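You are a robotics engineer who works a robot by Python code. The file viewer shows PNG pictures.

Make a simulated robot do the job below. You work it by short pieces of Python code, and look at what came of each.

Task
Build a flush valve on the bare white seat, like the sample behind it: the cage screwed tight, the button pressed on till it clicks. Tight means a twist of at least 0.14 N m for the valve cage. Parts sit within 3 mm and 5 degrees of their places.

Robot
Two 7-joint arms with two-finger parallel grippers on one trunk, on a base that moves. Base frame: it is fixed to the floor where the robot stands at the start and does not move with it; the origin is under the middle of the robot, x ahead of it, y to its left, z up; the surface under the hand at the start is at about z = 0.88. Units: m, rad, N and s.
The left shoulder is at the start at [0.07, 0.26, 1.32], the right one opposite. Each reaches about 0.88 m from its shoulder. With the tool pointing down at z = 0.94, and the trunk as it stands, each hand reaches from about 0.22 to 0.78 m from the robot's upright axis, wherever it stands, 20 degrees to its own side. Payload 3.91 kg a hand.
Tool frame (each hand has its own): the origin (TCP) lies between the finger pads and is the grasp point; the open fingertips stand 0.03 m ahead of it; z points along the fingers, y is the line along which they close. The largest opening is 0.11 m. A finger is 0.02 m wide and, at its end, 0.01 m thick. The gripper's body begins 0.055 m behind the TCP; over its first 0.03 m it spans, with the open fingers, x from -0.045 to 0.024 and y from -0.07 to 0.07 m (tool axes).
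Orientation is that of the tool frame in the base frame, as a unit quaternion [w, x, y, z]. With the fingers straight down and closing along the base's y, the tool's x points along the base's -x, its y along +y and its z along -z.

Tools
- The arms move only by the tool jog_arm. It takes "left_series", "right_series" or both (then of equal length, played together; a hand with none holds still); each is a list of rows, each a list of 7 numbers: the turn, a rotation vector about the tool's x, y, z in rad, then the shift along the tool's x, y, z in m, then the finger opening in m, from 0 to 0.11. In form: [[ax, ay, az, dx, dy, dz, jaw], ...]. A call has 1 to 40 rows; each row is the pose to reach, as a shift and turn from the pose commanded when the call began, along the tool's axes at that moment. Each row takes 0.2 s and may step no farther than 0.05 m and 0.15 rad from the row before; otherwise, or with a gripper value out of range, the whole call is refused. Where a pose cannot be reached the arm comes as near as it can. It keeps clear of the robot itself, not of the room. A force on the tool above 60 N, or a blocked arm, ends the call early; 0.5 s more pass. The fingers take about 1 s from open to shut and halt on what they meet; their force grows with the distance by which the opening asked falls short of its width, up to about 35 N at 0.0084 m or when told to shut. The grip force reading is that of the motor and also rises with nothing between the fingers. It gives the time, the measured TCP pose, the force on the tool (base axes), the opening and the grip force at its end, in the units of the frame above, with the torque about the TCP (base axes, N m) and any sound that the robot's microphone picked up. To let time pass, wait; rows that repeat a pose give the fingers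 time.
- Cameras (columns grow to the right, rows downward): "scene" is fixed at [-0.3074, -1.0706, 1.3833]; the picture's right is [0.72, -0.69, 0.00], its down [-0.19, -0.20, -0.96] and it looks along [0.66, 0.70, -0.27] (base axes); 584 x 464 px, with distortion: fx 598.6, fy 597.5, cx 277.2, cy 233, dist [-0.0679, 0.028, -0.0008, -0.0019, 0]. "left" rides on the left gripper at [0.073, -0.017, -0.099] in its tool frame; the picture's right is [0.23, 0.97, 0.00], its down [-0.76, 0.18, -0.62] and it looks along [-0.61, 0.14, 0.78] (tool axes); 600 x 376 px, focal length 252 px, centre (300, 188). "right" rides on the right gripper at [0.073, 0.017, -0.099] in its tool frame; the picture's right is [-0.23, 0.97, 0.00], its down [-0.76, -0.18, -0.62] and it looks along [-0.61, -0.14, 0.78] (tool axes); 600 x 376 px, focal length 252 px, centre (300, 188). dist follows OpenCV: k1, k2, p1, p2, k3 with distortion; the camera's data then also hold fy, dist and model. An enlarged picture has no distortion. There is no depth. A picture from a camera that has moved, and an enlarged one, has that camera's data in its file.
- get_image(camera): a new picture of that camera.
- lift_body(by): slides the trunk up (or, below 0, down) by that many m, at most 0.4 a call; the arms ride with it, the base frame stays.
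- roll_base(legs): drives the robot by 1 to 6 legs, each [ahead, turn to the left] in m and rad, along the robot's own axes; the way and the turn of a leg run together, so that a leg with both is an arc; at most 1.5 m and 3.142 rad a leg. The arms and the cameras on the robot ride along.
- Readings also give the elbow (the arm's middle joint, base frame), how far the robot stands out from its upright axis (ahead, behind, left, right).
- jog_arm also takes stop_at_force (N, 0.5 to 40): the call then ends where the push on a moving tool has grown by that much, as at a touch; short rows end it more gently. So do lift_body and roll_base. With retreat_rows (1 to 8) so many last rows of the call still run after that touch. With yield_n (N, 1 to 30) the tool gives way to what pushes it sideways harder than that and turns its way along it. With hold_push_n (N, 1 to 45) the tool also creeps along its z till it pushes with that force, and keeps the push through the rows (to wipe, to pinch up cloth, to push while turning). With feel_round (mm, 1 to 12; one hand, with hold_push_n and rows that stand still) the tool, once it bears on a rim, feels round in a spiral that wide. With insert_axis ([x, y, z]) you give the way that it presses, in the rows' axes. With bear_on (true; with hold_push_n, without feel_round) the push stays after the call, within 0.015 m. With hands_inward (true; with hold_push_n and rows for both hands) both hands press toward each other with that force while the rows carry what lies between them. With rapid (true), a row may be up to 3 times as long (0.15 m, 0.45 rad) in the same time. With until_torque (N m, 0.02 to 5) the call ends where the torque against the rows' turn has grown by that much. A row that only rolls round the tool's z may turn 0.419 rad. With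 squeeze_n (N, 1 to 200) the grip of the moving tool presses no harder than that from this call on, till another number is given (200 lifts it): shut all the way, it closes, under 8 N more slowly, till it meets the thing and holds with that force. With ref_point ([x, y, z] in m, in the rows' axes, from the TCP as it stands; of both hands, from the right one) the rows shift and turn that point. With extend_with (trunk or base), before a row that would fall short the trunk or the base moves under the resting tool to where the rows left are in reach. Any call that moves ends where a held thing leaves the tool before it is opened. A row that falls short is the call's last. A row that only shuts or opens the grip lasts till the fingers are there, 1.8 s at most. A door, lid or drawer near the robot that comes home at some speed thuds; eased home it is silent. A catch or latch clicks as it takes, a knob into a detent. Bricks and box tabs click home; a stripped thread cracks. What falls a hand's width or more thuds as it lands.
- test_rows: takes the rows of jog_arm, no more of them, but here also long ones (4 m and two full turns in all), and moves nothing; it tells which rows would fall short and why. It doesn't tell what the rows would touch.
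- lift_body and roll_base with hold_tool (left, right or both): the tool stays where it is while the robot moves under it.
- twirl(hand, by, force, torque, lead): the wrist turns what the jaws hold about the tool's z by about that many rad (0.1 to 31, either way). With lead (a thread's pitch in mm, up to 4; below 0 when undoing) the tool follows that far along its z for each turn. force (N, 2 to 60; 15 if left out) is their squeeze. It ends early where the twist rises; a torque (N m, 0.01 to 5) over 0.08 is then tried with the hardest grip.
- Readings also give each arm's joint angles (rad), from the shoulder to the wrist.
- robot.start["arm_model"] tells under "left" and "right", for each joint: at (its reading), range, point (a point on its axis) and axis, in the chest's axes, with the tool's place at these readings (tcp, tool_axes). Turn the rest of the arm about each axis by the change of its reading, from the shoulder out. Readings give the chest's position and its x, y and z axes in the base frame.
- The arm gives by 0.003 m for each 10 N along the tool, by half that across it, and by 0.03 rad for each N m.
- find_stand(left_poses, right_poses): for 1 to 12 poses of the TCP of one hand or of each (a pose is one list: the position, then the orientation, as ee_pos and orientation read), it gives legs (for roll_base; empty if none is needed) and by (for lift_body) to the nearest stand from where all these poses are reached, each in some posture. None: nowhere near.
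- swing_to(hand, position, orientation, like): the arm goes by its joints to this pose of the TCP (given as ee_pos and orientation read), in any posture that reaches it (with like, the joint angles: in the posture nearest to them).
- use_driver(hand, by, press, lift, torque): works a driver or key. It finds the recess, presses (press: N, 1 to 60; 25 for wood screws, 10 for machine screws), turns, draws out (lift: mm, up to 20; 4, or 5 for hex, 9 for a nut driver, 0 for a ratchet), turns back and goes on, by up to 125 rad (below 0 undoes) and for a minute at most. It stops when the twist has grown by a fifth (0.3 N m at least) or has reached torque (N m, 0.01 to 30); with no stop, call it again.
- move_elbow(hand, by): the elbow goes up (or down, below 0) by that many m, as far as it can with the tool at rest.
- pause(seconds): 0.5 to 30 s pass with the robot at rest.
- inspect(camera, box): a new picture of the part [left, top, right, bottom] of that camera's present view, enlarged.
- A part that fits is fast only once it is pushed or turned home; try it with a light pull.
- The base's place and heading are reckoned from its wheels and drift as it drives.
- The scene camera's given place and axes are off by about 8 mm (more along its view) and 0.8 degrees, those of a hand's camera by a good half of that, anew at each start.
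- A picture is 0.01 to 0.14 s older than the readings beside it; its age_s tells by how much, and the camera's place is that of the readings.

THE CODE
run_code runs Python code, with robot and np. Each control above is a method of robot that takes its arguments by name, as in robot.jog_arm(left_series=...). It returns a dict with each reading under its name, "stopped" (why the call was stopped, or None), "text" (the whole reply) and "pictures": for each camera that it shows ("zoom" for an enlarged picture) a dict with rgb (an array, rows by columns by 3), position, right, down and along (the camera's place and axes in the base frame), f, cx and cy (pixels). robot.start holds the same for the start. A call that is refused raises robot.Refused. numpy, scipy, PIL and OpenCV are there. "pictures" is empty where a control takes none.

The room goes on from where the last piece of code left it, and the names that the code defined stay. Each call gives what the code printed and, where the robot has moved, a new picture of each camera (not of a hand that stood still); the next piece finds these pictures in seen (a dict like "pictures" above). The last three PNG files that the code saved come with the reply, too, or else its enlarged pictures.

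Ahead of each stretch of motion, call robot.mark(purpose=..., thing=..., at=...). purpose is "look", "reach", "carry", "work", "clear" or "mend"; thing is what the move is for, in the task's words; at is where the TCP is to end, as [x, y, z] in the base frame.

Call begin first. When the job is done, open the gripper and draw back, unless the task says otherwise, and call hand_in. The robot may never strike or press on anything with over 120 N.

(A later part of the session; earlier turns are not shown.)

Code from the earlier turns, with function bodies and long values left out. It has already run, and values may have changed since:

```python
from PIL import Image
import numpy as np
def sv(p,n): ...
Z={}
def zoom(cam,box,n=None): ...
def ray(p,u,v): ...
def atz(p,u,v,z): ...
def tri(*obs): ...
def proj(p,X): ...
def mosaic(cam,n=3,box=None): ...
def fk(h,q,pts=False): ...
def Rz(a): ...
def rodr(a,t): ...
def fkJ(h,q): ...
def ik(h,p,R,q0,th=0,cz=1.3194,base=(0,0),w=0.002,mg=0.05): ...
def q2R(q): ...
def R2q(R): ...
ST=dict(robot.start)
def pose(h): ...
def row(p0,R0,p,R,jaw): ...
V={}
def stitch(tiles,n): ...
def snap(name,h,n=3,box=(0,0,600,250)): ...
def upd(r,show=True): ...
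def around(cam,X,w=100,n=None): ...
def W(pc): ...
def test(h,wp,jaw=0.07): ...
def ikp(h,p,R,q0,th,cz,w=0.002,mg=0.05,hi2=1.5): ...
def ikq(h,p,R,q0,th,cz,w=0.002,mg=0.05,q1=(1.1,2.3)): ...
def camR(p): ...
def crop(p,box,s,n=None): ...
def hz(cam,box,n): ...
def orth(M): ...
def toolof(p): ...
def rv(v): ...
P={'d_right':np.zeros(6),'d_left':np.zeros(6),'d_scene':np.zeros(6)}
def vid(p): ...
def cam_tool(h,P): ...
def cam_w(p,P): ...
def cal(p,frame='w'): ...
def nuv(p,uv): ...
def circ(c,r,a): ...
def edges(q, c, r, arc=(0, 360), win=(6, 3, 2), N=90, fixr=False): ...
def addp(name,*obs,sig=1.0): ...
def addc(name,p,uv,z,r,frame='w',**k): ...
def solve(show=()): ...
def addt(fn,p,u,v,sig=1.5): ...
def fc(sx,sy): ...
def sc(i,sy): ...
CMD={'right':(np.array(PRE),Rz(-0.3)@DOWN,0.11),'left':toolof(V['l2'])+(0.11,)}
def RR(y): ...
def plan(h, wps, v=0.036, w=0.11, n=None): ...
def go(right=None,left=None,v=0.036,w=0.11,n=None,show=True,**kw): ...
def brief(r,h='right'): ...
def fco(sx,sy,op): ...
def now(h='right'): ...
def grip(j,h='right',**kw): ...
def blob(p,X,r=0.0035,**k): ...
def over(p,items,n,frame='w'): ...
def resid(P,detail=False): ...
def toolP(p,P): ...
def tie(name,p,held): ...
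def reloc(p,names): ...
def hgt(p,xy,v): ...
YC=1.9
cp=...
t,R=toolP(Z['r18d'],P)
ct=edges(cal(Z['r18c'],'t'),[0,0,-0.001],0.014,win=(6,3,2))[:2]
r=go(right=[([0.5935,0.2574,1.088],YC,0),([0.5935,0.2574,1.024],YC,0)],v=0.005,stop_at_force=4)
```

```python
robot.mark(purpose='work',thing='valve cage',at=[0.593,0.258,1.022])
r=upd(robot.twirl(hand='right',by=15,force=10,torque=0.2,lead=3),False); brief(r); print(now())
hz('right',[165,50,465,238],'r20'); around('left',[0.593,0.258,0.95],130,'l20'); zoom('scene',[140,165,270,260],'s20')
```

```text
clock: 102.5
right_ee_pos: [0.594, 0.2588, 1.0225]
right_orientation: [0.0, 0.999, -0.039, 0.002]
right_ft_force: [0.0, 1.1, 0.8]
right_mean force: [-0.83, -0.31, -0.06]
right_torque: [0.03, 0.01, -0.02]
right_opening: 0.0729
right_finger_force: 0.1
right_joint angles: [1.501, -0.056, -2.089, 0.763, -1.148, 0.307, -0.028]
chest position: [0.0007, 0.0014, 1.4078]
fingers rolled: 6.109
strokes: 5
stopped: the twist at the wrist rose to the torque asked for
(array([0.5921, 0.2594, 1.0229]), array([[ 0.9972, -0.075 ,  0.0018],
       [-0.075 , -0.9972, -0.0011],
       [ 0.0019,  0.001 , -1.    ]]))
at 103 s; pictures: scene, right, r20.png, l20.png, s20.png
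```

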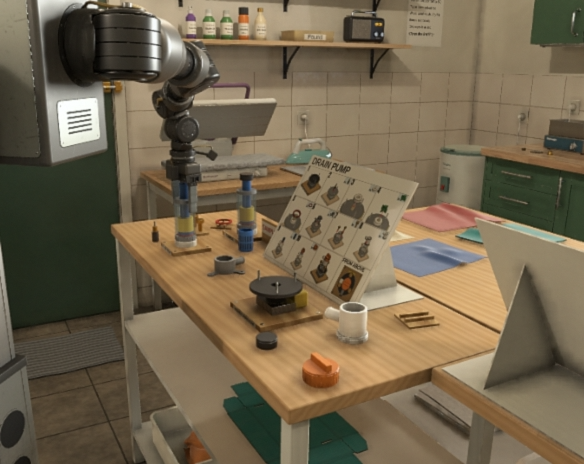

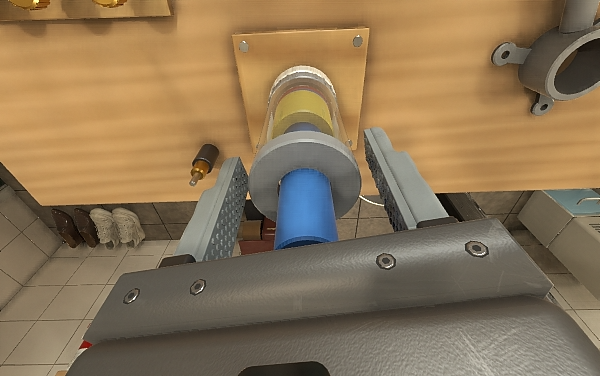

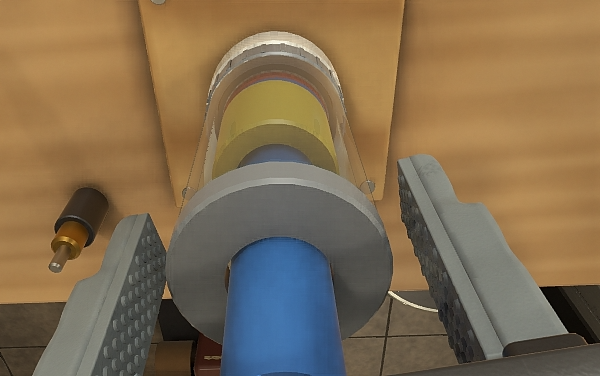

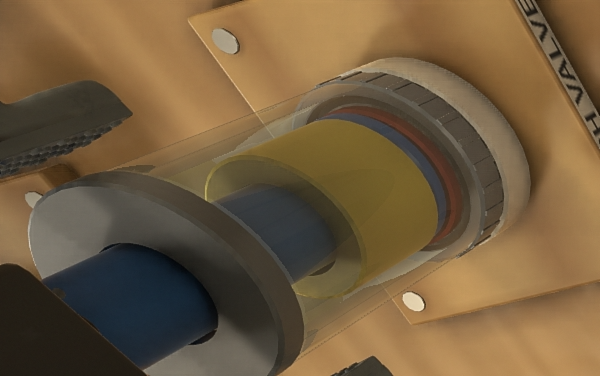

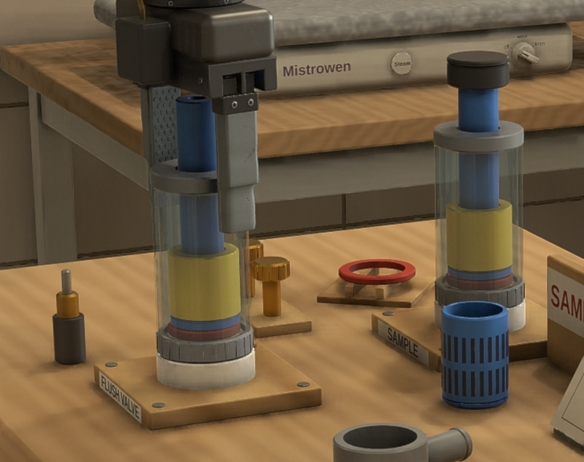

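```python
a=zoom('scene',[160,210,212,251]); b=zoom('scene',[221,200,273,241])
Image.fromarray(np.hstack([a['rgb'],b['rgb']])).save('m.png')
hz('right',[220,20,390,126.5],'r20b'); print(P['s3'],P['s4'])
reloc(Z['r20b'],['s3','s4'])
for z in (1.021,1.0225,1.024): print(z,edges(cal(Z['r20']),np.r_[P['pin'][:2],z],0.028,arc=(120,240),win=(5,3,2),fixr=True)[::3],edges(cal(Z['l20']),np.r_[P['pin'][:2],z],0.028,arc=(100,260),win=(5,3,2),fixr=True)[::3])
t,R=toolP(Z['r20'],P); print(t,R)
```

```text
[0.6243 0.2017 0.8928] [0.6485 0.2902 0.8928]
  s3 [486.4  76.1] 83/90 rms 0.34
  s4 [84.3 95.3] 90/90 rms 0.36
  reloc [-0.0007 -0.0006  0.0001  0.0008 -0.0007 -0.0008] 2.6
1.021 (array([0.5911, 0.2587, 1.021 ]), '27/30 rms 0.44') (array([0.5934, 0.2584, 1.021 ]), '36/40 rms 0.22')
1.0225 (array([0.5918, 0.2585, 1.0225]), '30/30 rms 0.31') (array([0.592 , 0.2585, 1.0225]), '36/40 rms 0.16')
1.024 (array([0.5925, 0.2583, 1.024 ]), '30/30 rms 0.25') (array([0.5906, 0.2587, 1.024 ]), '36/40 rms 0.21')
[0.5928 0.2588 1.0221] [[ 0.9972 -0.0749  0.0024]
 [-0.0749 -0.9972 -0.0018]
 [ 0.0025  0.0016 -1.    ]]
at 103 s; pictures: m.png, r20b.png
```

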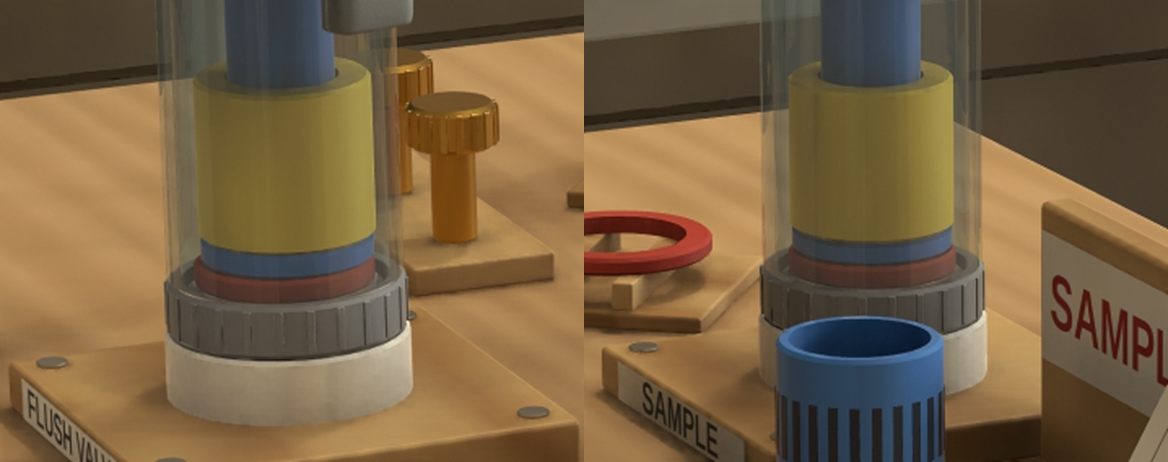

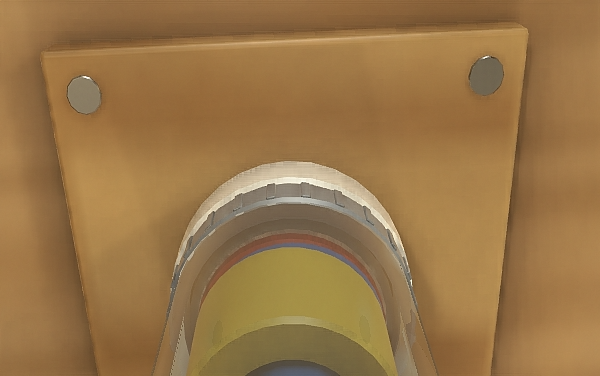

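```python
CMD['right']=(np.array([0.5935,0.2586,1.0222]),RR(3.065),0.073)
print('board corner',atz(cal(Z['r8_button']),482,272,0.88),'stud',atz(cal(V['r1']),1329,252,0.963),atz(cal(V['r1']),1359,389,0.963))
bp=[([0.5935,0.2586,1.112],3.0,0.07),([0.575,0.0,1.085],1.7,0.06),([0.50,-0.25,1.035],0.7,0.058),([0.395,-0.328,0.99],0.25,0.058),([0.3655,-0.327,0.942],0.2,0.058)]
bback=[([0.3655,-0.327,0.912],0.2),([0.375,-0.328,0.96],0.2),([0.43,-0.32,1.015],0.3),([0.53,-0.2,1.05],0.6),([0.58,0.0,1.09],0.95),([0.593,0.258,1.115],1.2),([0.593,0.258,1.085],1.2)]
print(test('right',bp+bback)); print(len(plan('right',bp,w=0.125)[0]))
```

```text
board corner [ 0.3908 -0.2774  0.88  ] stud [ 0.4498 -0.2642  0.963 ] [ 0.5221 -0.2418  0.963 ]
every row is in reach
29
at 103 s; pictures: scene
```

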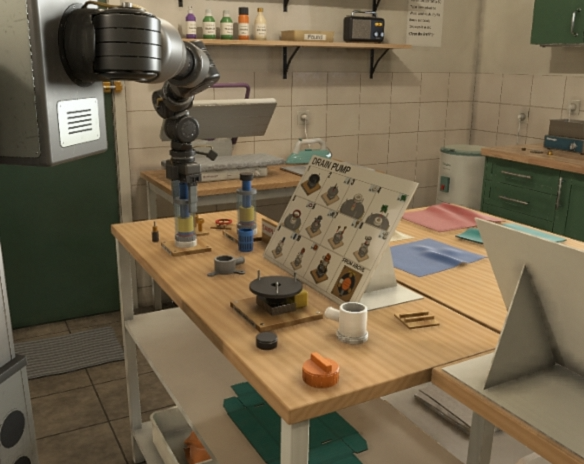

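```python
robot.mark(purpose='reach',thing='button',at=[0.365,-0.327,0.912])
r=go(right=bp,w=0.112)
around('right',P['button'],200,'r21'); zoom('scene',[215,255,335,360],'s21'); around('left',[0.593,0.258,1.02],150,'l21'); print(now())
```

```text
clock: 109.4
right_ee_pos: [0.3672, -0.329, 0.9409]
right_orientation: [0.0, -0.099, 0.995, 0.0]
right_ft_force: [0.3, 0.0, -0.7]
right_torque: [0.02, -0.01, -0.02]
right_opening: 0.0599
right_finger_force: 0.2
right_joint angles: [0.998, 1.58, -2.215, 2.255, -0.442, -0.63, 2.199]
right joints allow a turn about the tool's z of: [0.698, -5.061]
chest position: [0.0008, 0.001, 1.4077]
(array([ 0.3667, -0.3297,  0.9414]), array([[-0.9801, -0.1986,  0.0008],
       [-0.1986,  0.9801, -0.0003],
       [-0.0007, -0.0005, -1.    ]]))
at 109 s; pictures: scene, right, r21.png, s21.png, l21.png
```

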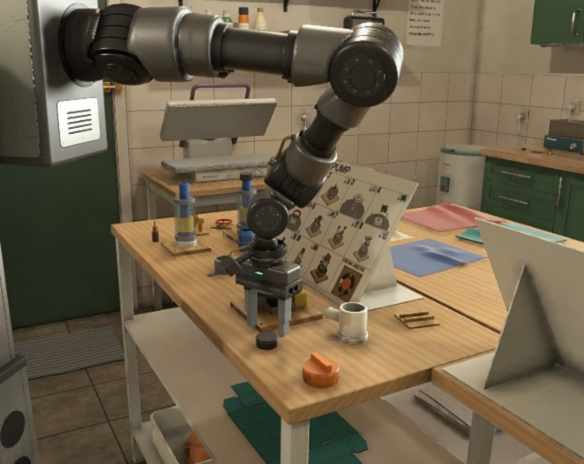

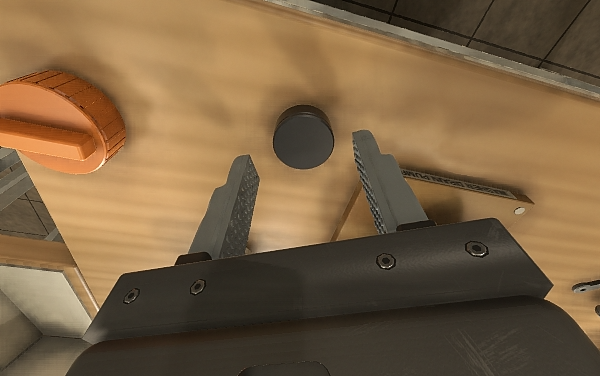

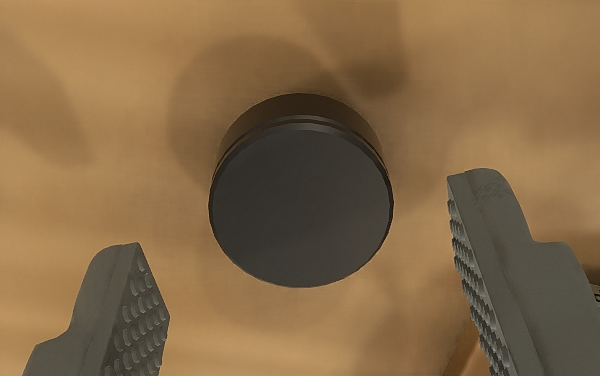

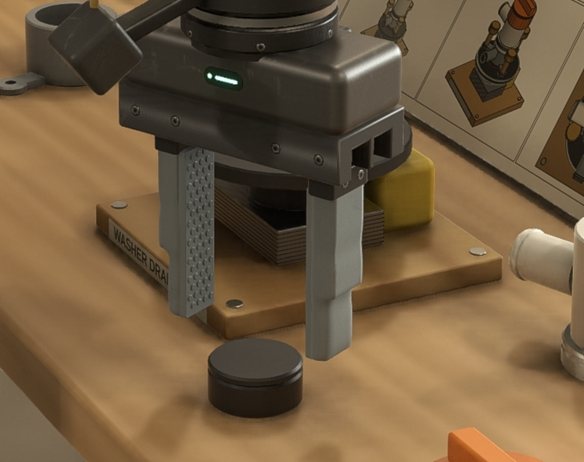

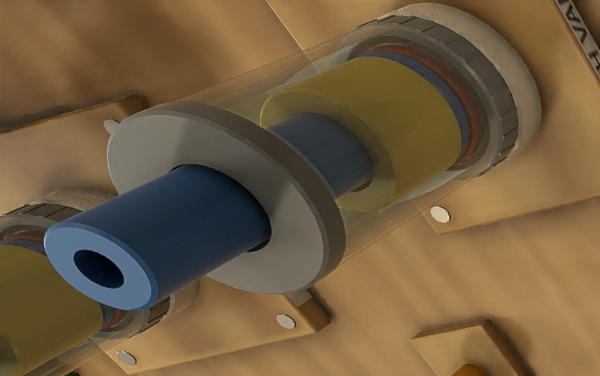

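```python
q=cal(Z['r21'],'t')
for z in (0.044,0.0455,0.047):
    print(z,edges(q,atz(q,301,205,z),0.02,arc=(-90,90),win=(8,4,2))[:2])
for z in (0.060,0.0615,0.063):
    print(z,edges(q,[0.002,0.002,z],0.02,arc=(120,240),win=(8,4,2),fixr=True)[::3])
t,R=toolof(Z['r21']); print(R.T@(P['button']-t))
for p in (Z['r8_button'],Z['r9'],Z['r21']): print(edges(cal(p),P['button']-[0,0,0.001],0.02,arc=(-90,90),win=(8,4,2))[:2])
```

```text
0.044 (array([0.0014, 0.0009, 0.044 ]), np.float64(0.019965798995489885))
0.0455 (array([0.0006, 0.0008, 0.0455]), np.float64(0.020171838519194213))
0.047 (array([-0.0002,  0.0006,  0.047 ]), np.float64(0.02037083096175935))
0.06 (array([0.0014, 0.0009, 0.06  ]), '30/30 rms 0.20')
0.0615 (array([0.0009, 0.0008, 0.0615]), '30/30 rms 0.22')
0.063 (array([0.0004, 0.0007, 0.063 ]), '30/30 rms 0.34')
[0.0021 0.0026 0.0446]
(array([ 0.3642, -0.3276,  0.8958]), np.float64(0.02005601928755259))
(array([ 0.3656, -0.3283,  0.8958]), np.float64(0.020086333763186272))
(array([ 0.3661, -0.3291,  0.8958]), np.float64(0.02018423932787366))
at 109 s; pictures: none, as the robot has not moved
```

```python
p0,R0,_=CMD['right']
go(right=[(p0+R0@np.array([0.0013,0.0009,0.0283]),0.2,0.053)],v=0.015,show=False)
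grip(0.0,squeeze_n=200)
hz('right',[205,95,405,220.3],'r22'); zoom('scene',[225,295,310,362],'s22')
q=cal(Z['r22'],'t')
for z in (0.015,0.016,0.017): print(z,edges(q,[0,0,z],0.02,arc=(-70,70),win=(10,4,2))[:2])
print(now())
```

```text
clock: 111.6
right_ee_pos: [0.3677, -0.3271, 0.9122]
right_orientation: [0.0, -0.101, 0.995, 0.001]
right_ft_force: [0.0, -0.4, 0.9]
right_mean force: [-0.09, -0.14, 0.14]
right_torque: [0.0, 0.0, -0.01]
right_opening: 0.0384
right_finger_force: 34.9
right_joint angles: [0.935, 1.496, -2.246, 2.182, -0.323, -0.63, 2.173]
right joints allow a turn about the tool's z of: [0.698, -5.061]
chest position: [0.0006, -0.0007, 1.4093]
0.015 (array([0.0014, 0.0002, 0.015 ]), np.float64(0.019924178140117068))
0.016 (array([0.0007, 0.0001, 0.016 ]), np.float64(0.0200978625406646))
0.017 (array([ 0.    , -0.0001,  0.017 ]), np.float64(0.02029525935864191))
(array([ 0.3649, -0.3281,  0.9124]), array([[-0.9794, -0.2021,  0.0003],
       [-0.2021,  0.9794,  0.0018],
       [-0.0006,  0.0017, -1.    ]]))
at 112 s; pictures: scene, right, r22.png, s22.png
```

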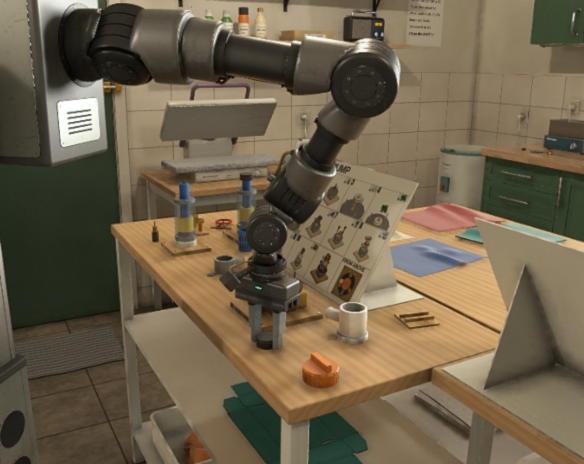

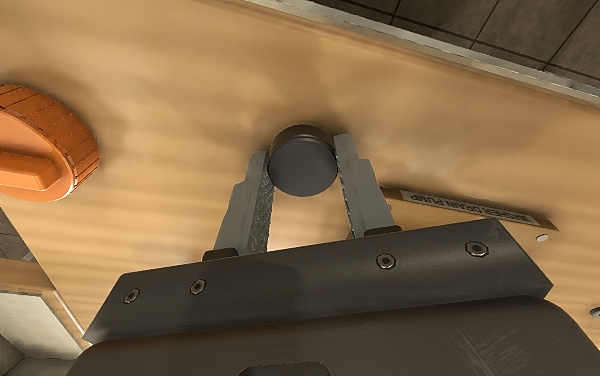

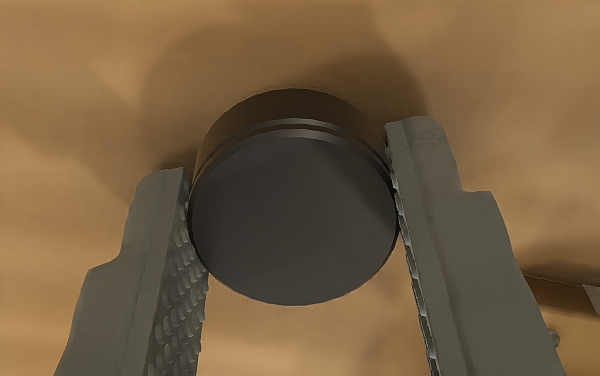

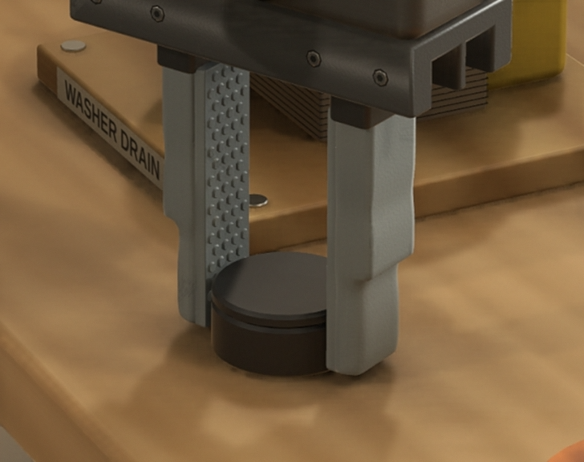

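```python
c,rr,E,txt=edges(cal(Z['l21']),atz(cal(Z['l21']),98,268,1.065),0.0056,win=(6,3,2)); print('tube top',c,rr,txt)
robot.mark(purpose='carry',thing='button',at=[0.5925,0.258,1.097])
c0=CMD['right'][0]
r=go(right=[(c0+[0.008,0,0.048],0.2,0),([0.425,-0.32,1.02],0.3,0),([0.53,-0.2,1.055],0.6,0),([0.58,0.0,1.095],0.95,0),([0.592,0.22,1.122],1.18,0),([0.5925,0.259,1.107],1.2,0)])
hz('right',[210,20,420,151.6],'r23'); hz('right',[205,95,405,220.3],'r23b'); around('left',[0.593,0.258,1.02],180,'l23'); zoom('scene',[150,155,220,210],'s23'); print(now())
sv(Z['r23b'],'r23b.png')
```

```text
tube top [0.5923 0.2583 1.065 ] 0.0056122065648845495 90/90 rms 0.15
clock: 116.9
right_ee_pos: [0.5933, 0.2591, 1.1082]
right_orientation: [0.004, -0.564, 0.826, 0.001]
right_ft_force: [-0.2, -1.1, -0.3]
right_torque: [0.03, -0.01, 0.0]
right_opening: 0.0384
right_finger_force: 34.2
right_joint angles: [1.674, 0.002, -2.058, 0.955, -1.215, 0.358, 1.927]
right joints allow a turn about the tool's z of: [1.222, -5.236]
chest position: [0.0005, -0.0008, 1.4092]
(array([0.5906, 0.2583, 1.1079]), array([[-0.3631, -0.9318,  0.0044],
       [-0.9317,  0.3631,  0.0078],
       [-0.0089, -0.0012, -1.    ]]))
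at 117 s; pictures: scene, right, l23.png, s23.png, r23b.png
```

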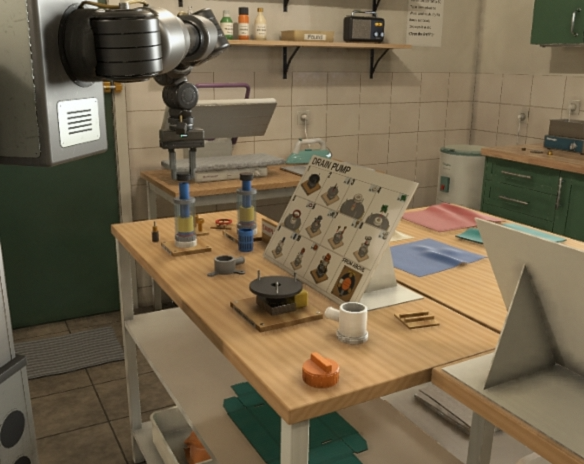

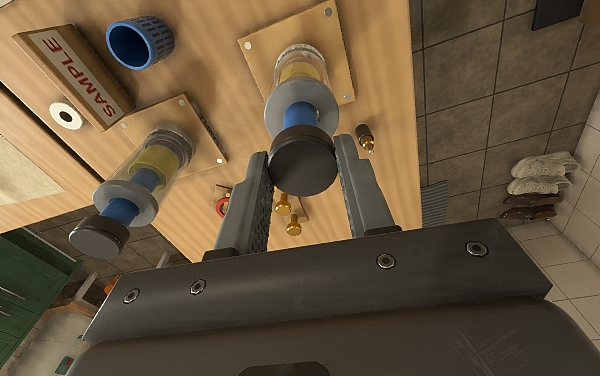

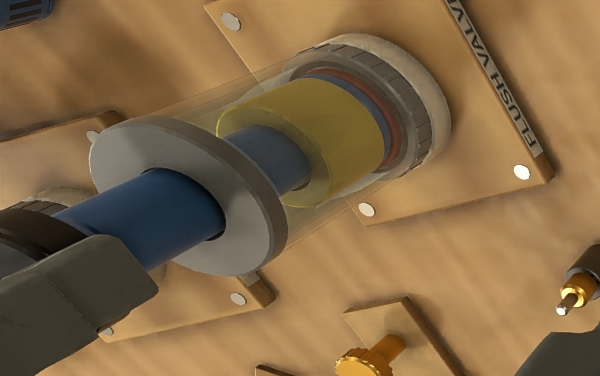

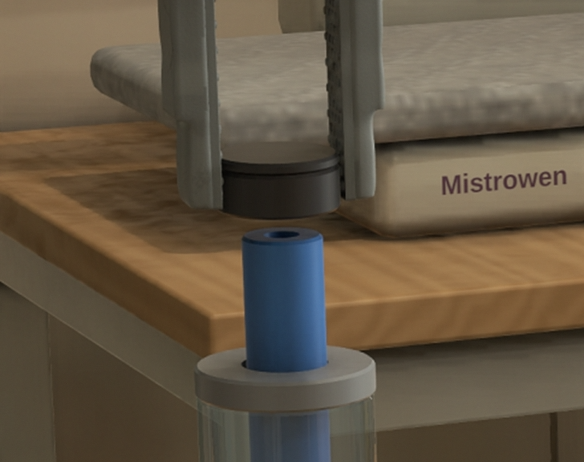

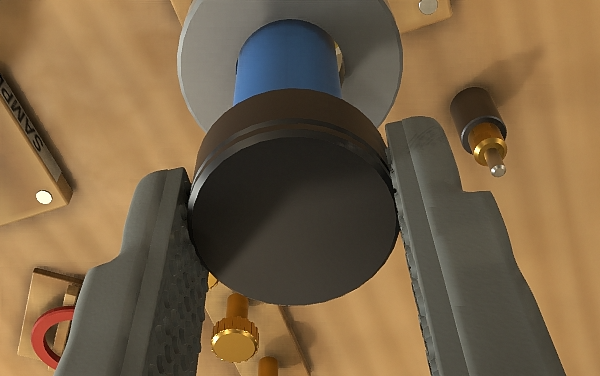

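```python
hz('right',[205,0,395,119],'r23c')
reloc(Z['r23c'],['s1','s2','s3'])
t,R=toolP(Z['r23c'],P); print(t,R[:,2])
c,rr,E,txt=edges(cal(Z['l21']),atz(cal(Z['l21']),98,268,1.065),0.0056,win=(6,3,2))
TT,e=tri((cal(Z['l21']),*proj(cal(Z['l21']),c)),(cal(Z['s23']),282.5,235)); print('tube top',TT,e)
print('lid',edges(cal(Z['r23']),np.r_[P['pin'][:2],1.0227],0.028,arc=(110,250),win=(5,3,2),fixr=True)[::3])
bt=np.array([0.0009,0.0001,0.0325]); B=t+R@bt; print('button bottom',B,proj(cal(Z['s23']),B),proj(cal(Z['s23']),TT))
reloc(Z['l23'],['s2','s3','s4']); hz('left',[0,70,110,139],'l23b')
over(Z['l23b'],[(B+[0,0,0.001],0.02),(B+[0,0,0.0168],0.02)],'o')
```

```text
s1 [390.2  38.6] 90/90 rms 0.33
  s2 [450.8 305.5] 81/90 rms 0.42
  s3 [135.6 144. ] 90/90 rms 0.17
  reloc [ 0.0009 -0.0022  0.0002  0.0012  0.     -0.0004] 4.5
[0.5918 0.2584 1.1074] [ 0.0065  0.0087 -0.9999]
tube top [0.5925 0.2582 1.0653] [0.0004, 0.0004]
lid (array([0.592 , 0.258 , 1.0227]), '31/35 rms 0.27')
button bottom [0.5916 0.2578 1.0749] [279.1634 206.931 ] [281.8412 235.8935]
  s2 [521.7 172.3] 90/90 rms 0.20
  s3 [230.5  21.7] 90/90 rms 0.22
  s4 [366.4 209.7] 90/90 rms 0.14
  reloc [-0.     -0.0009 -0.0005 -0.0002  0.0003  0.0005] 1.5
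at 117 s; pictures: r23c.png, l23b.png, o.png
```

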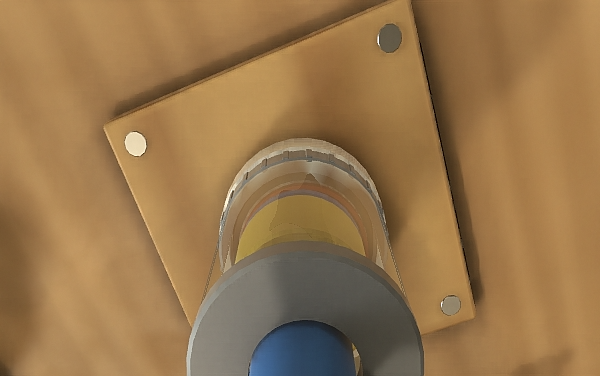

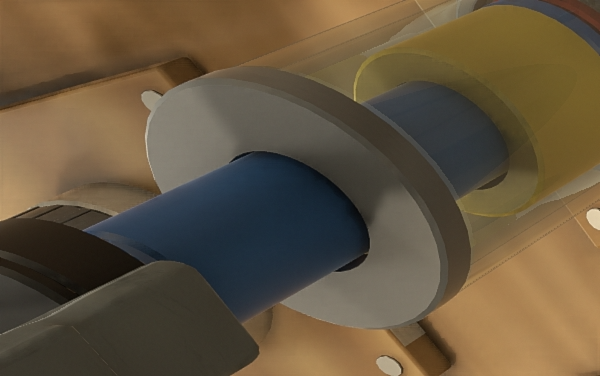

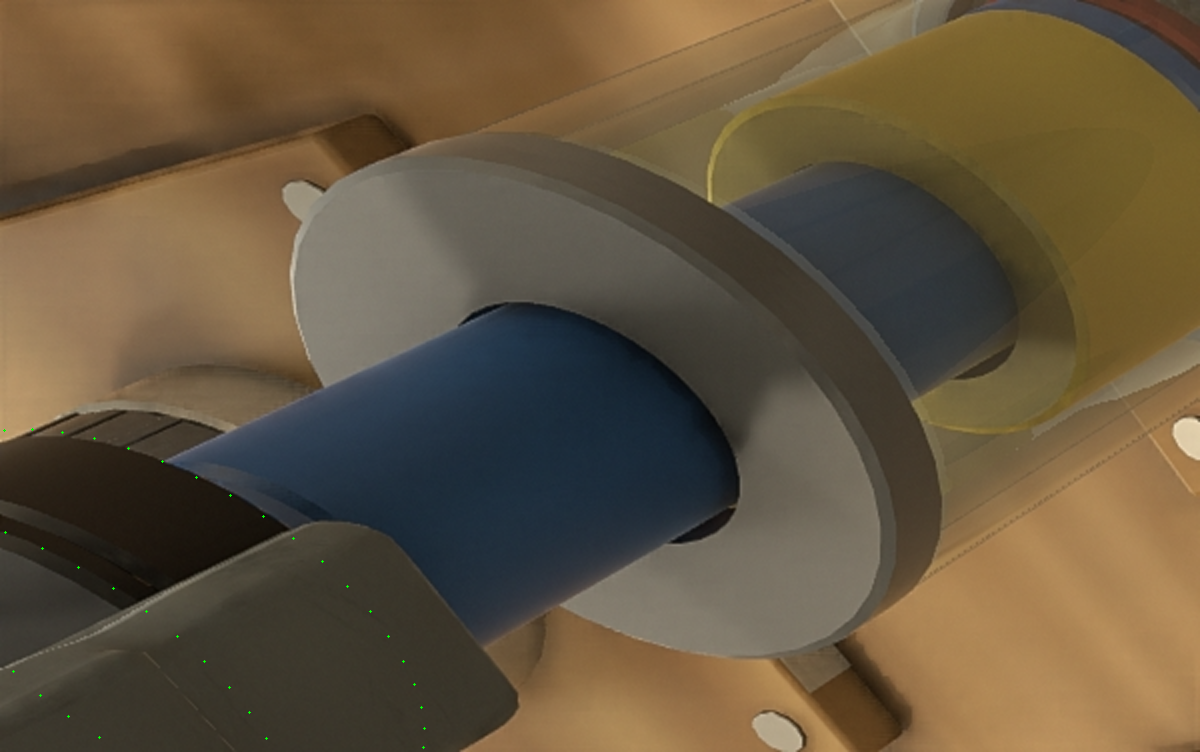

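```python
c0=CMD['right'][0]+[0.0005,0.0002,0]
r=go(right=[(c0-[0,0,0.005],1.2,0),(c0-[0,0,0.023],1.2,0)],v=0.003,stop_at_force=5)
print(now())
zoom('scene',[160,160,270,215],'s24'); hz('right',[205,95,405,220.3],'r24')
```

```text
clock: 118.7
right_ee_pos: [0.5924, 0.2592, 1.0987]
right_orientation: [0.004, -0.564, 0.826, 0.001]
right_ft_force: [-0.1, 0.6, 0.7]
right_torque: [-0.01, -0.02, -0.03]
right_opening: 0.0384
right_finger_force: 34.6
right_joint angles: [1.658, -0.003, -2.061, 0.939, -1.208, 0.351, 1.92]
right joints allow a turn about the tool's z of: [1.222, -5.236]
chest position: [0.0004, -0.0005, 1.4092]
stopped in row 6 (right hand): the force on the tool changed by as much as was asked; the commanded pose now lies on the row's line, as far along as the tool got
(array([0.5924, 0.2591, 1.0974]), array([[-0.3628, -0.9319,  0.0058],
       [-0.9318,  0.3628,  0.0056],
       [-0.0073, -0.0034, -1.    ]]))
at 119 s; pictures: scene, right, s24.png, r24.png
```

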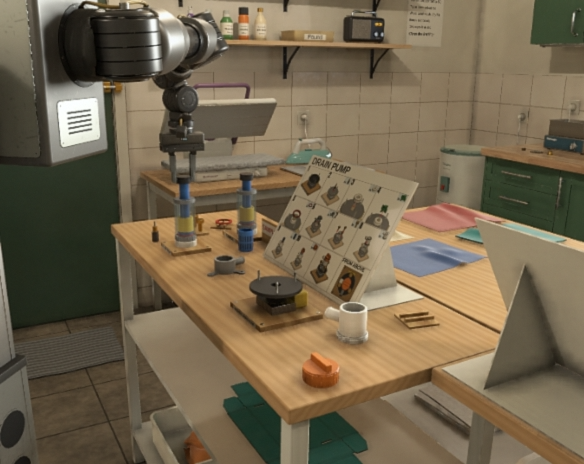

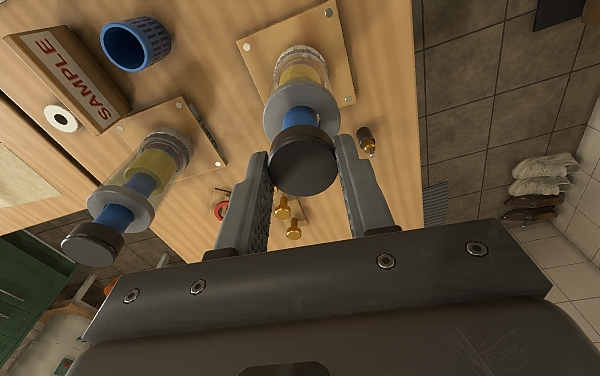

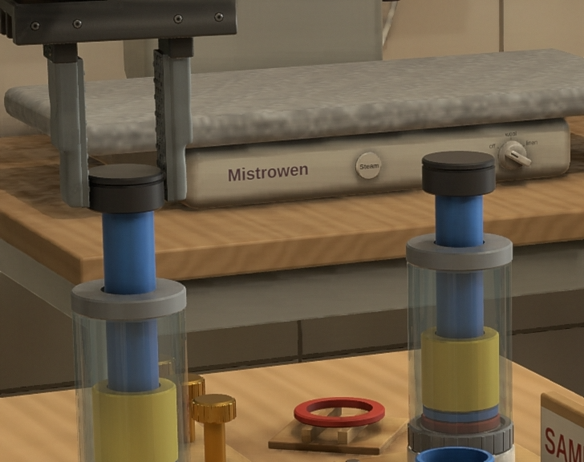

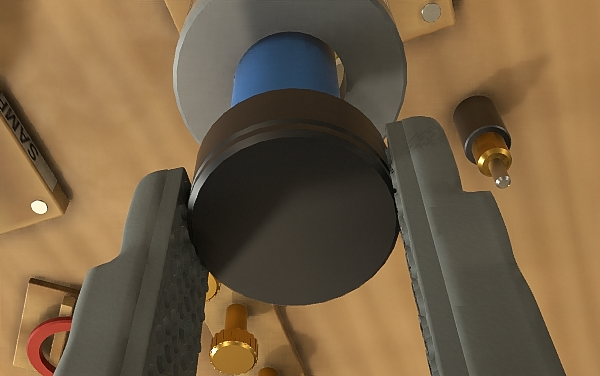

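```python
hz('right',[205,0,395,119],'r24c'); hz('right',[230,60,380,154],'r24d')
reloc(Z['r24c'],['s1','s2','s3'])
t,R=toolP(Z['r24c'],P); B=t+R@bt; print(t,R[:,2],'button bottom',B)
print('lid',edges(cal(Z['r24d']),np.r_[P['pin'][:2],1.0227],0.028,arc=(110,250),win=(5,3,2),fixr=True)[::3])
print(edges(cal(Z['r24'],'t'),[0.0009,0,0.0157],0.02,arc=(-70,70),win=(10,4,2))[:2])
hz('left',[0,70,110,139],'l24b'); zoom('scene',[150,155,220,210],'s24b')
over(Z['l24b'],[(B+[0,0,0.001],0.02),(TT-[0,0,0.015],0.013)],'o'); over(Z['s24b'],[(B+[0,0,0.001],0.02),(TT-[0,0,0.015],0.013)],'o2')
```

```text
s1 [392.5  41. ] 90/90 rms 0.29
  s2 [454.  313.7] 82/90 rms 0.49
  s3 [131.5 148.9] 90/90 rms 0.19
  reloc [ 0.0007  0.0008  0.0002 -0.0003 -0.0002  0.0009] 2.6
[0.5921 0.259  1.0983] [ 0.005   0.0063 -1.    ] button bottom [0.5919 0.2584 1.0658]
lid (array([0.5921, 0.2581, 1.0227]), '30/35 rms 0.28')
(array([0.001 , 0.0001, 0.0157]), np.float64(0.02005084646214102))
at 119 s; pictures: s24b.png, o.png, o2.png
```

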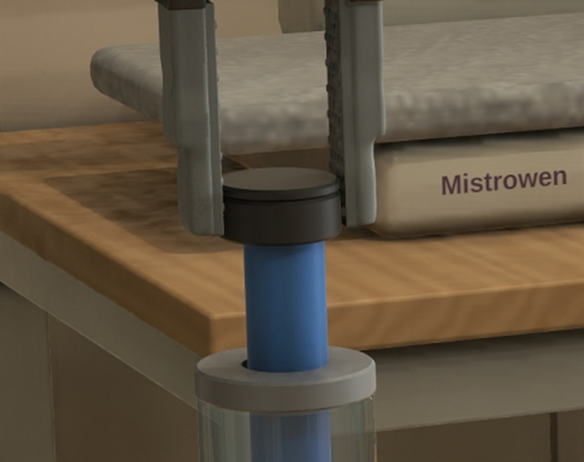

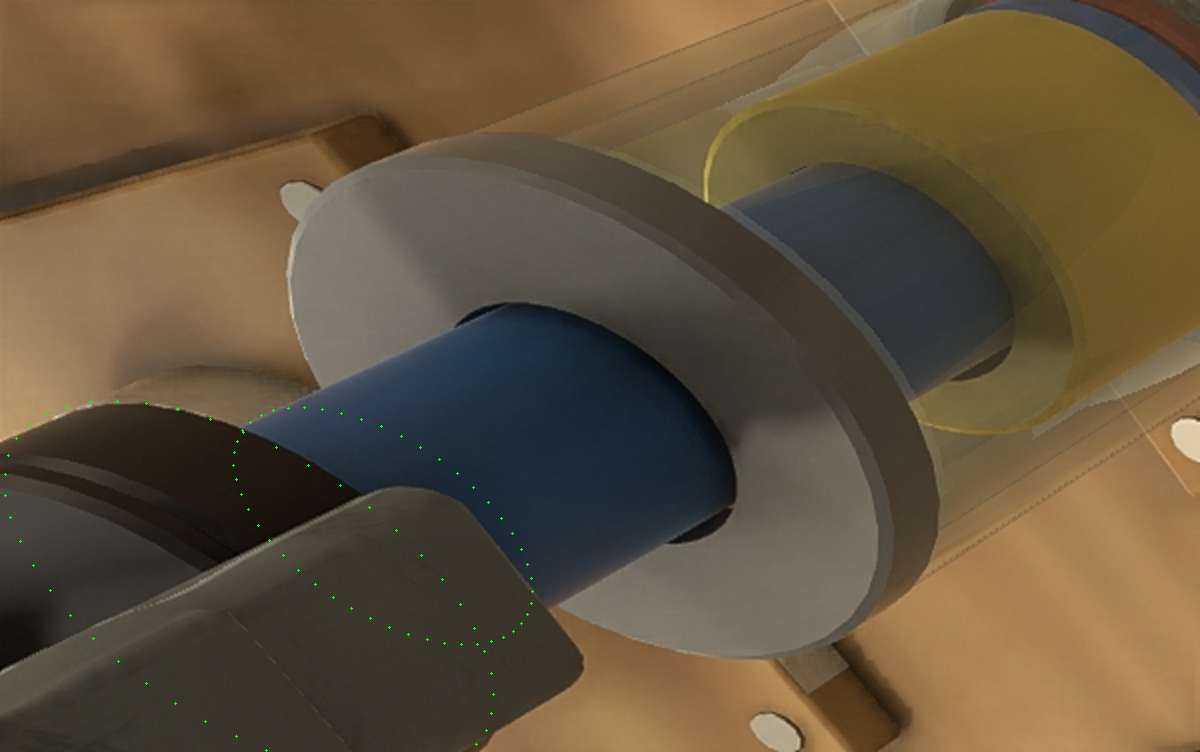

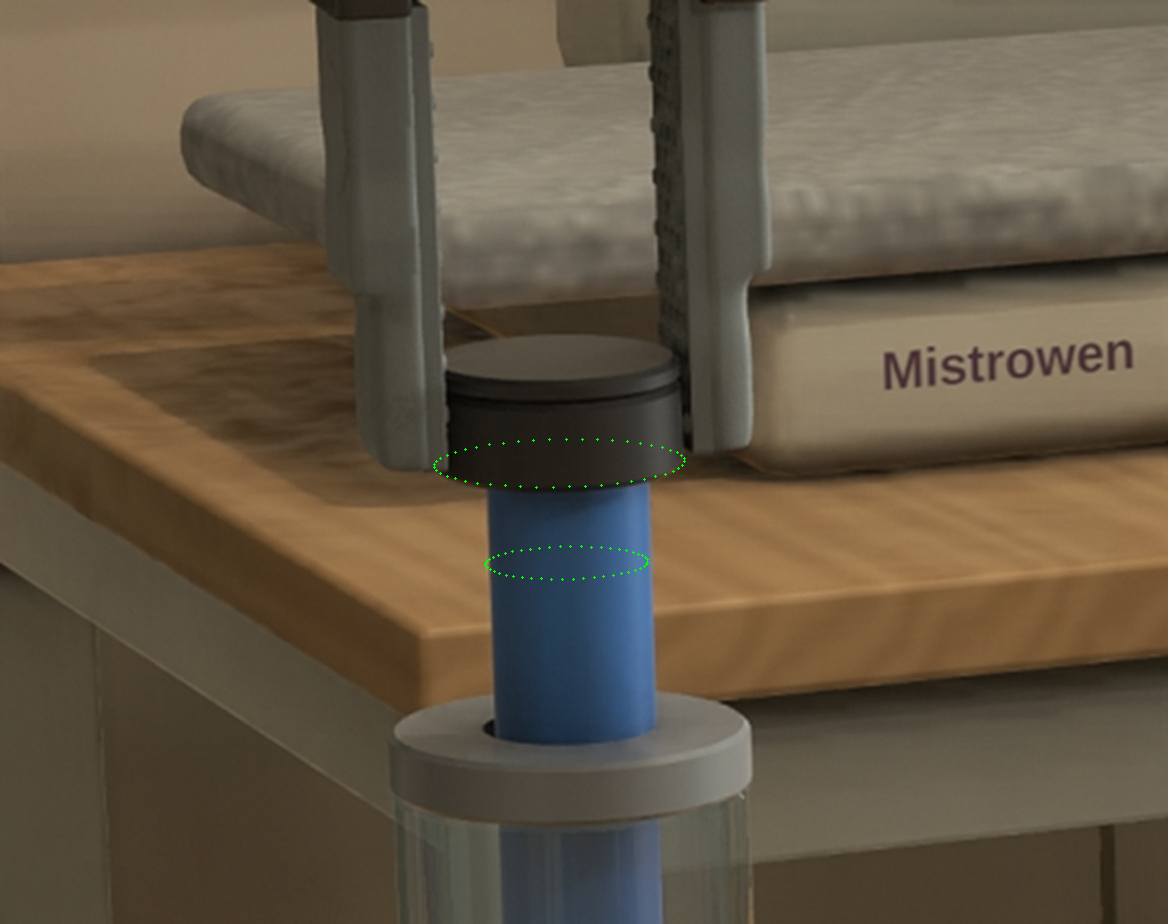

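```python
robot.mark(purpose='work',thing='button',at=[0.593,0.258,1.085])
R0=CMD['right'][1]; dl=R0.T@np.array([0.0009,-0.0005,0.0003])
upd(robot.jog_arm(right_series=[[0,0,0,*map(float,dl),0.0]]),False); print(ST['right_ee_pos'],ST['right_ft_force'])
r=upd(robot.jog_arm(right_series=[[0,0,0,0,0,0,0.0]]*8,hold_push_n=20,feel_round=3),False); brief(r); print(now())
zoom('scene',[160,160,270,215],'s25'); hz('right',[205,95,405,220.3],'r25')
```

```text
[0.5933, 0.2589, 1.0978] [-0.3, -0.2, 0.5]
clock: 122.0
right_ee_pos: [0.5952, 0.2595, 1.0835]
right_orientation: [-0.003, -0.565, 0.825, -0.001]
right_ft_force: [-3.5, -0.4, 2.5]
right_mean force: [0.24, -0.27, 5.62]
right_torque: [-0.03, 0.12, -0.01]
right_opening: 0.0384
right_finger_force: 34.9
right_joint angles: [1.628, -0.028, -2.08, 0.876, -1.204, 0.367, 1.885]
right joints allow a turn about the tool's z of: [1.222, -5.236]
the right tool went since the first touch: [0.0002, 0.0016, -0.0007]
chest position: [0.0002, -0.0008, 1.4089]
heard: snap
stopped in row 8 (right hand): it sank and bears again, or is held from two sides; the commanded pose is now the measured one
(array([0.5939, 0.2594, 1.0848]), array([[-0.3598, -0.933 , -0.0024],
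       [-0.933 ,  0.3598, -0.0034],
       [ 0.004 ,  0.001 , -1.    ]]))
at 122 s; pictures: scene, right, s25.png, r25.png
```

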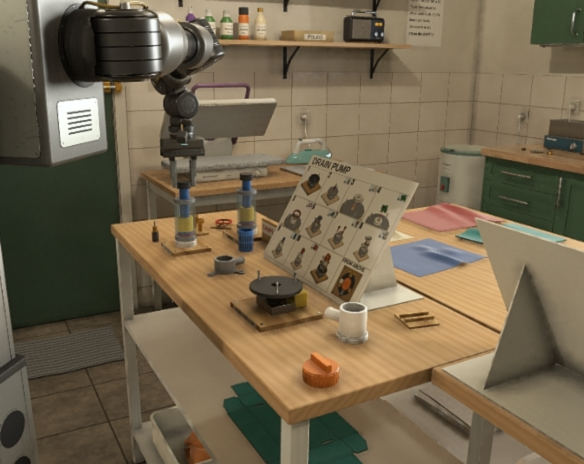

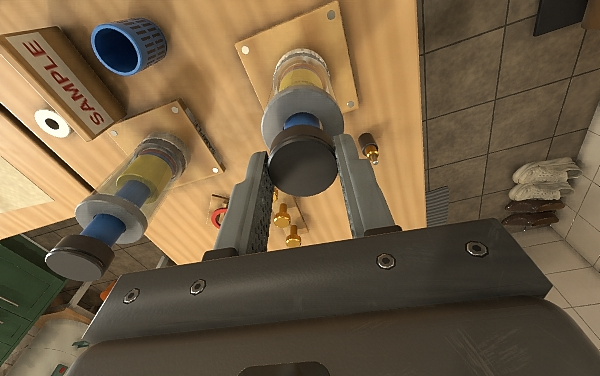

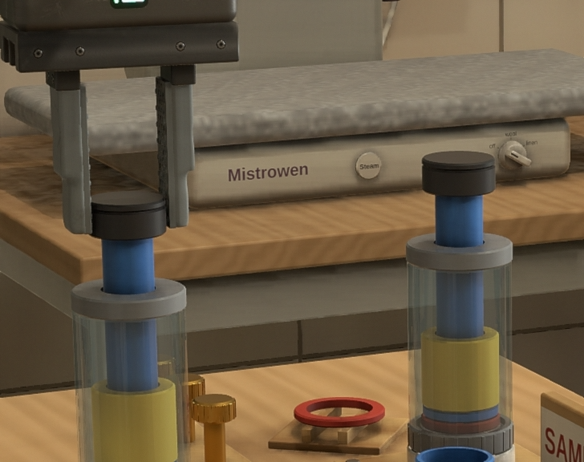

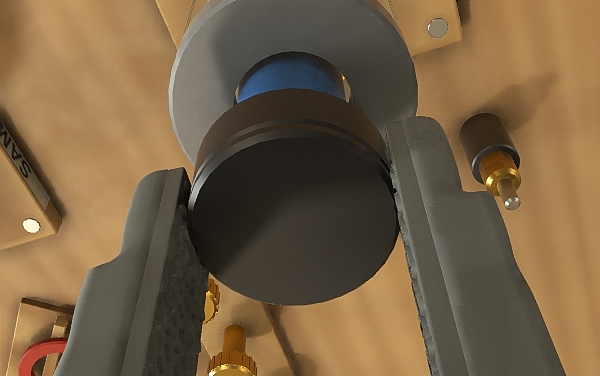

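```python
CMD['right']=(np.array([0.5945,0.2594,1.084]),RR(1.2),0.0)
a=zoom('scene',[150,195,220,250])
robot.mark(purpose='work',thing='button',at=[0.593,0.258,1.09])
r=go(right=[([0.5932,0.2588,1.0905],1.2,0)],v=0.005)
b=zoom('scene',[150,195,220,250]); Image.fromarray(np.hstack([a['rgb'],b['rgb']])).save('m.png')
```

```text
clock: 123.2
right_ee_pos: [0.5943, 0.2595, 1.0894]
right_orientation: [0.0, -0.566, 0.825, -0.002]
right_ft_force: [0.3, 0.2, -1.1]
right_torque: [-0.04, -0.01, 0.03]
right_opening: 0.0384
right_finger_force: 34.9
right_joint angles: [1.637, -0.021, -2.068, 0.899, -1.211, 0.354, 1.895]
right joints allow a turn about the tool's z of: [1.222, -5.236]
chest position: [0.0008, -0.0004, 1.4092]
at 123 s; pictures: scene, right, m.png
```

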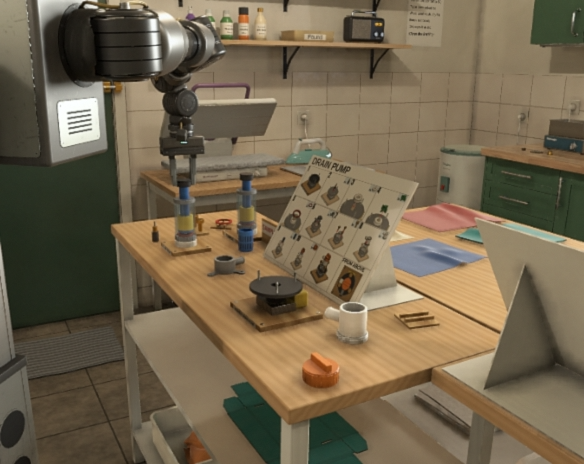

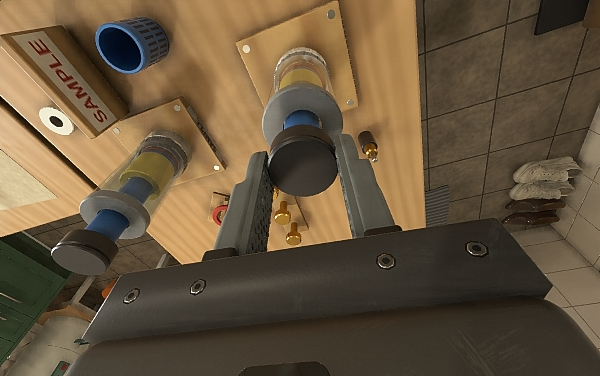

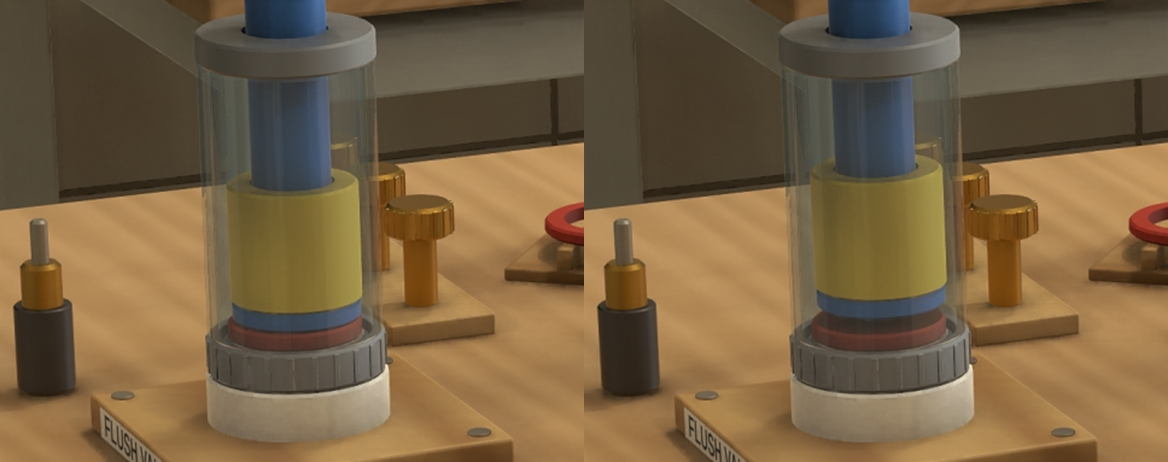

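```python
r=go(right=[([0.5927,0.2585,1.0848],1.2,0)],v=0.005,show=False); print(r['right_ee_pos'],r['right_ft_force'])
robot.mark(purpose='clear',thing='button',at=[0.55,0.12,1.19])
grip(0.065)
r=go(right=[([0.5927,0.2585,1.135],1.2,0.08),([0.56,0.12,1.18],1.2,0.09)],v=0.03)
zoom('scene',[150,165,280,262],'s27'); around('left',[0.593,0.258,1.0],190,'l27'); hz('right',[100,40,460,266],'r27')
```

```text
[0.5941, 0.259, 1.0845] [0.0, -0.1, 1.0]
clock: 125.0
right_ee_pos: [0.5942, 0.259, 1.0843]
right_orientation: [0.0, -0.566, 0.825, 0.0]
right_ft_force: [0.1, 0.4, 0.0]
right_mean force: [-0.01, -0.23, 0.19]
right_torque: [0.02, 0.02, 0.0]
right_opening: 0.0646
right_finger_force: 0.0
right_joint angles: [1.627, -0.019, -2.07, 0.89, -1.206, 0.353, 1.89]
right joints allow a turn about the tool's z of: [1.222, -5.236]
chest position: [0.0003, -0.0004, 1.4092]
clock: 127.5
right_ee_pos: [0.5604, 0.1225, 1.179]
right_orientation: [-0.002, -0.566, 0.824, -0.002]
right_ft_force: [-0.5, -0.1, 0.2]
right_torque: [-0.03, -0.01, 0.03]
right_opening: 0.0898
right_finger_force: 0.1
right_joint angles: [1.902, 0.408, -2.007, 1.726, -1.234, 0.253, 2.22]
right joints allow a turn about the tool's z of: [0.698, -5.411]
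chest position: [0.0003, 0.0004, 1.4074]
at 127 s; pictures: scene, right, s27.png, l27.png, r27.png
```

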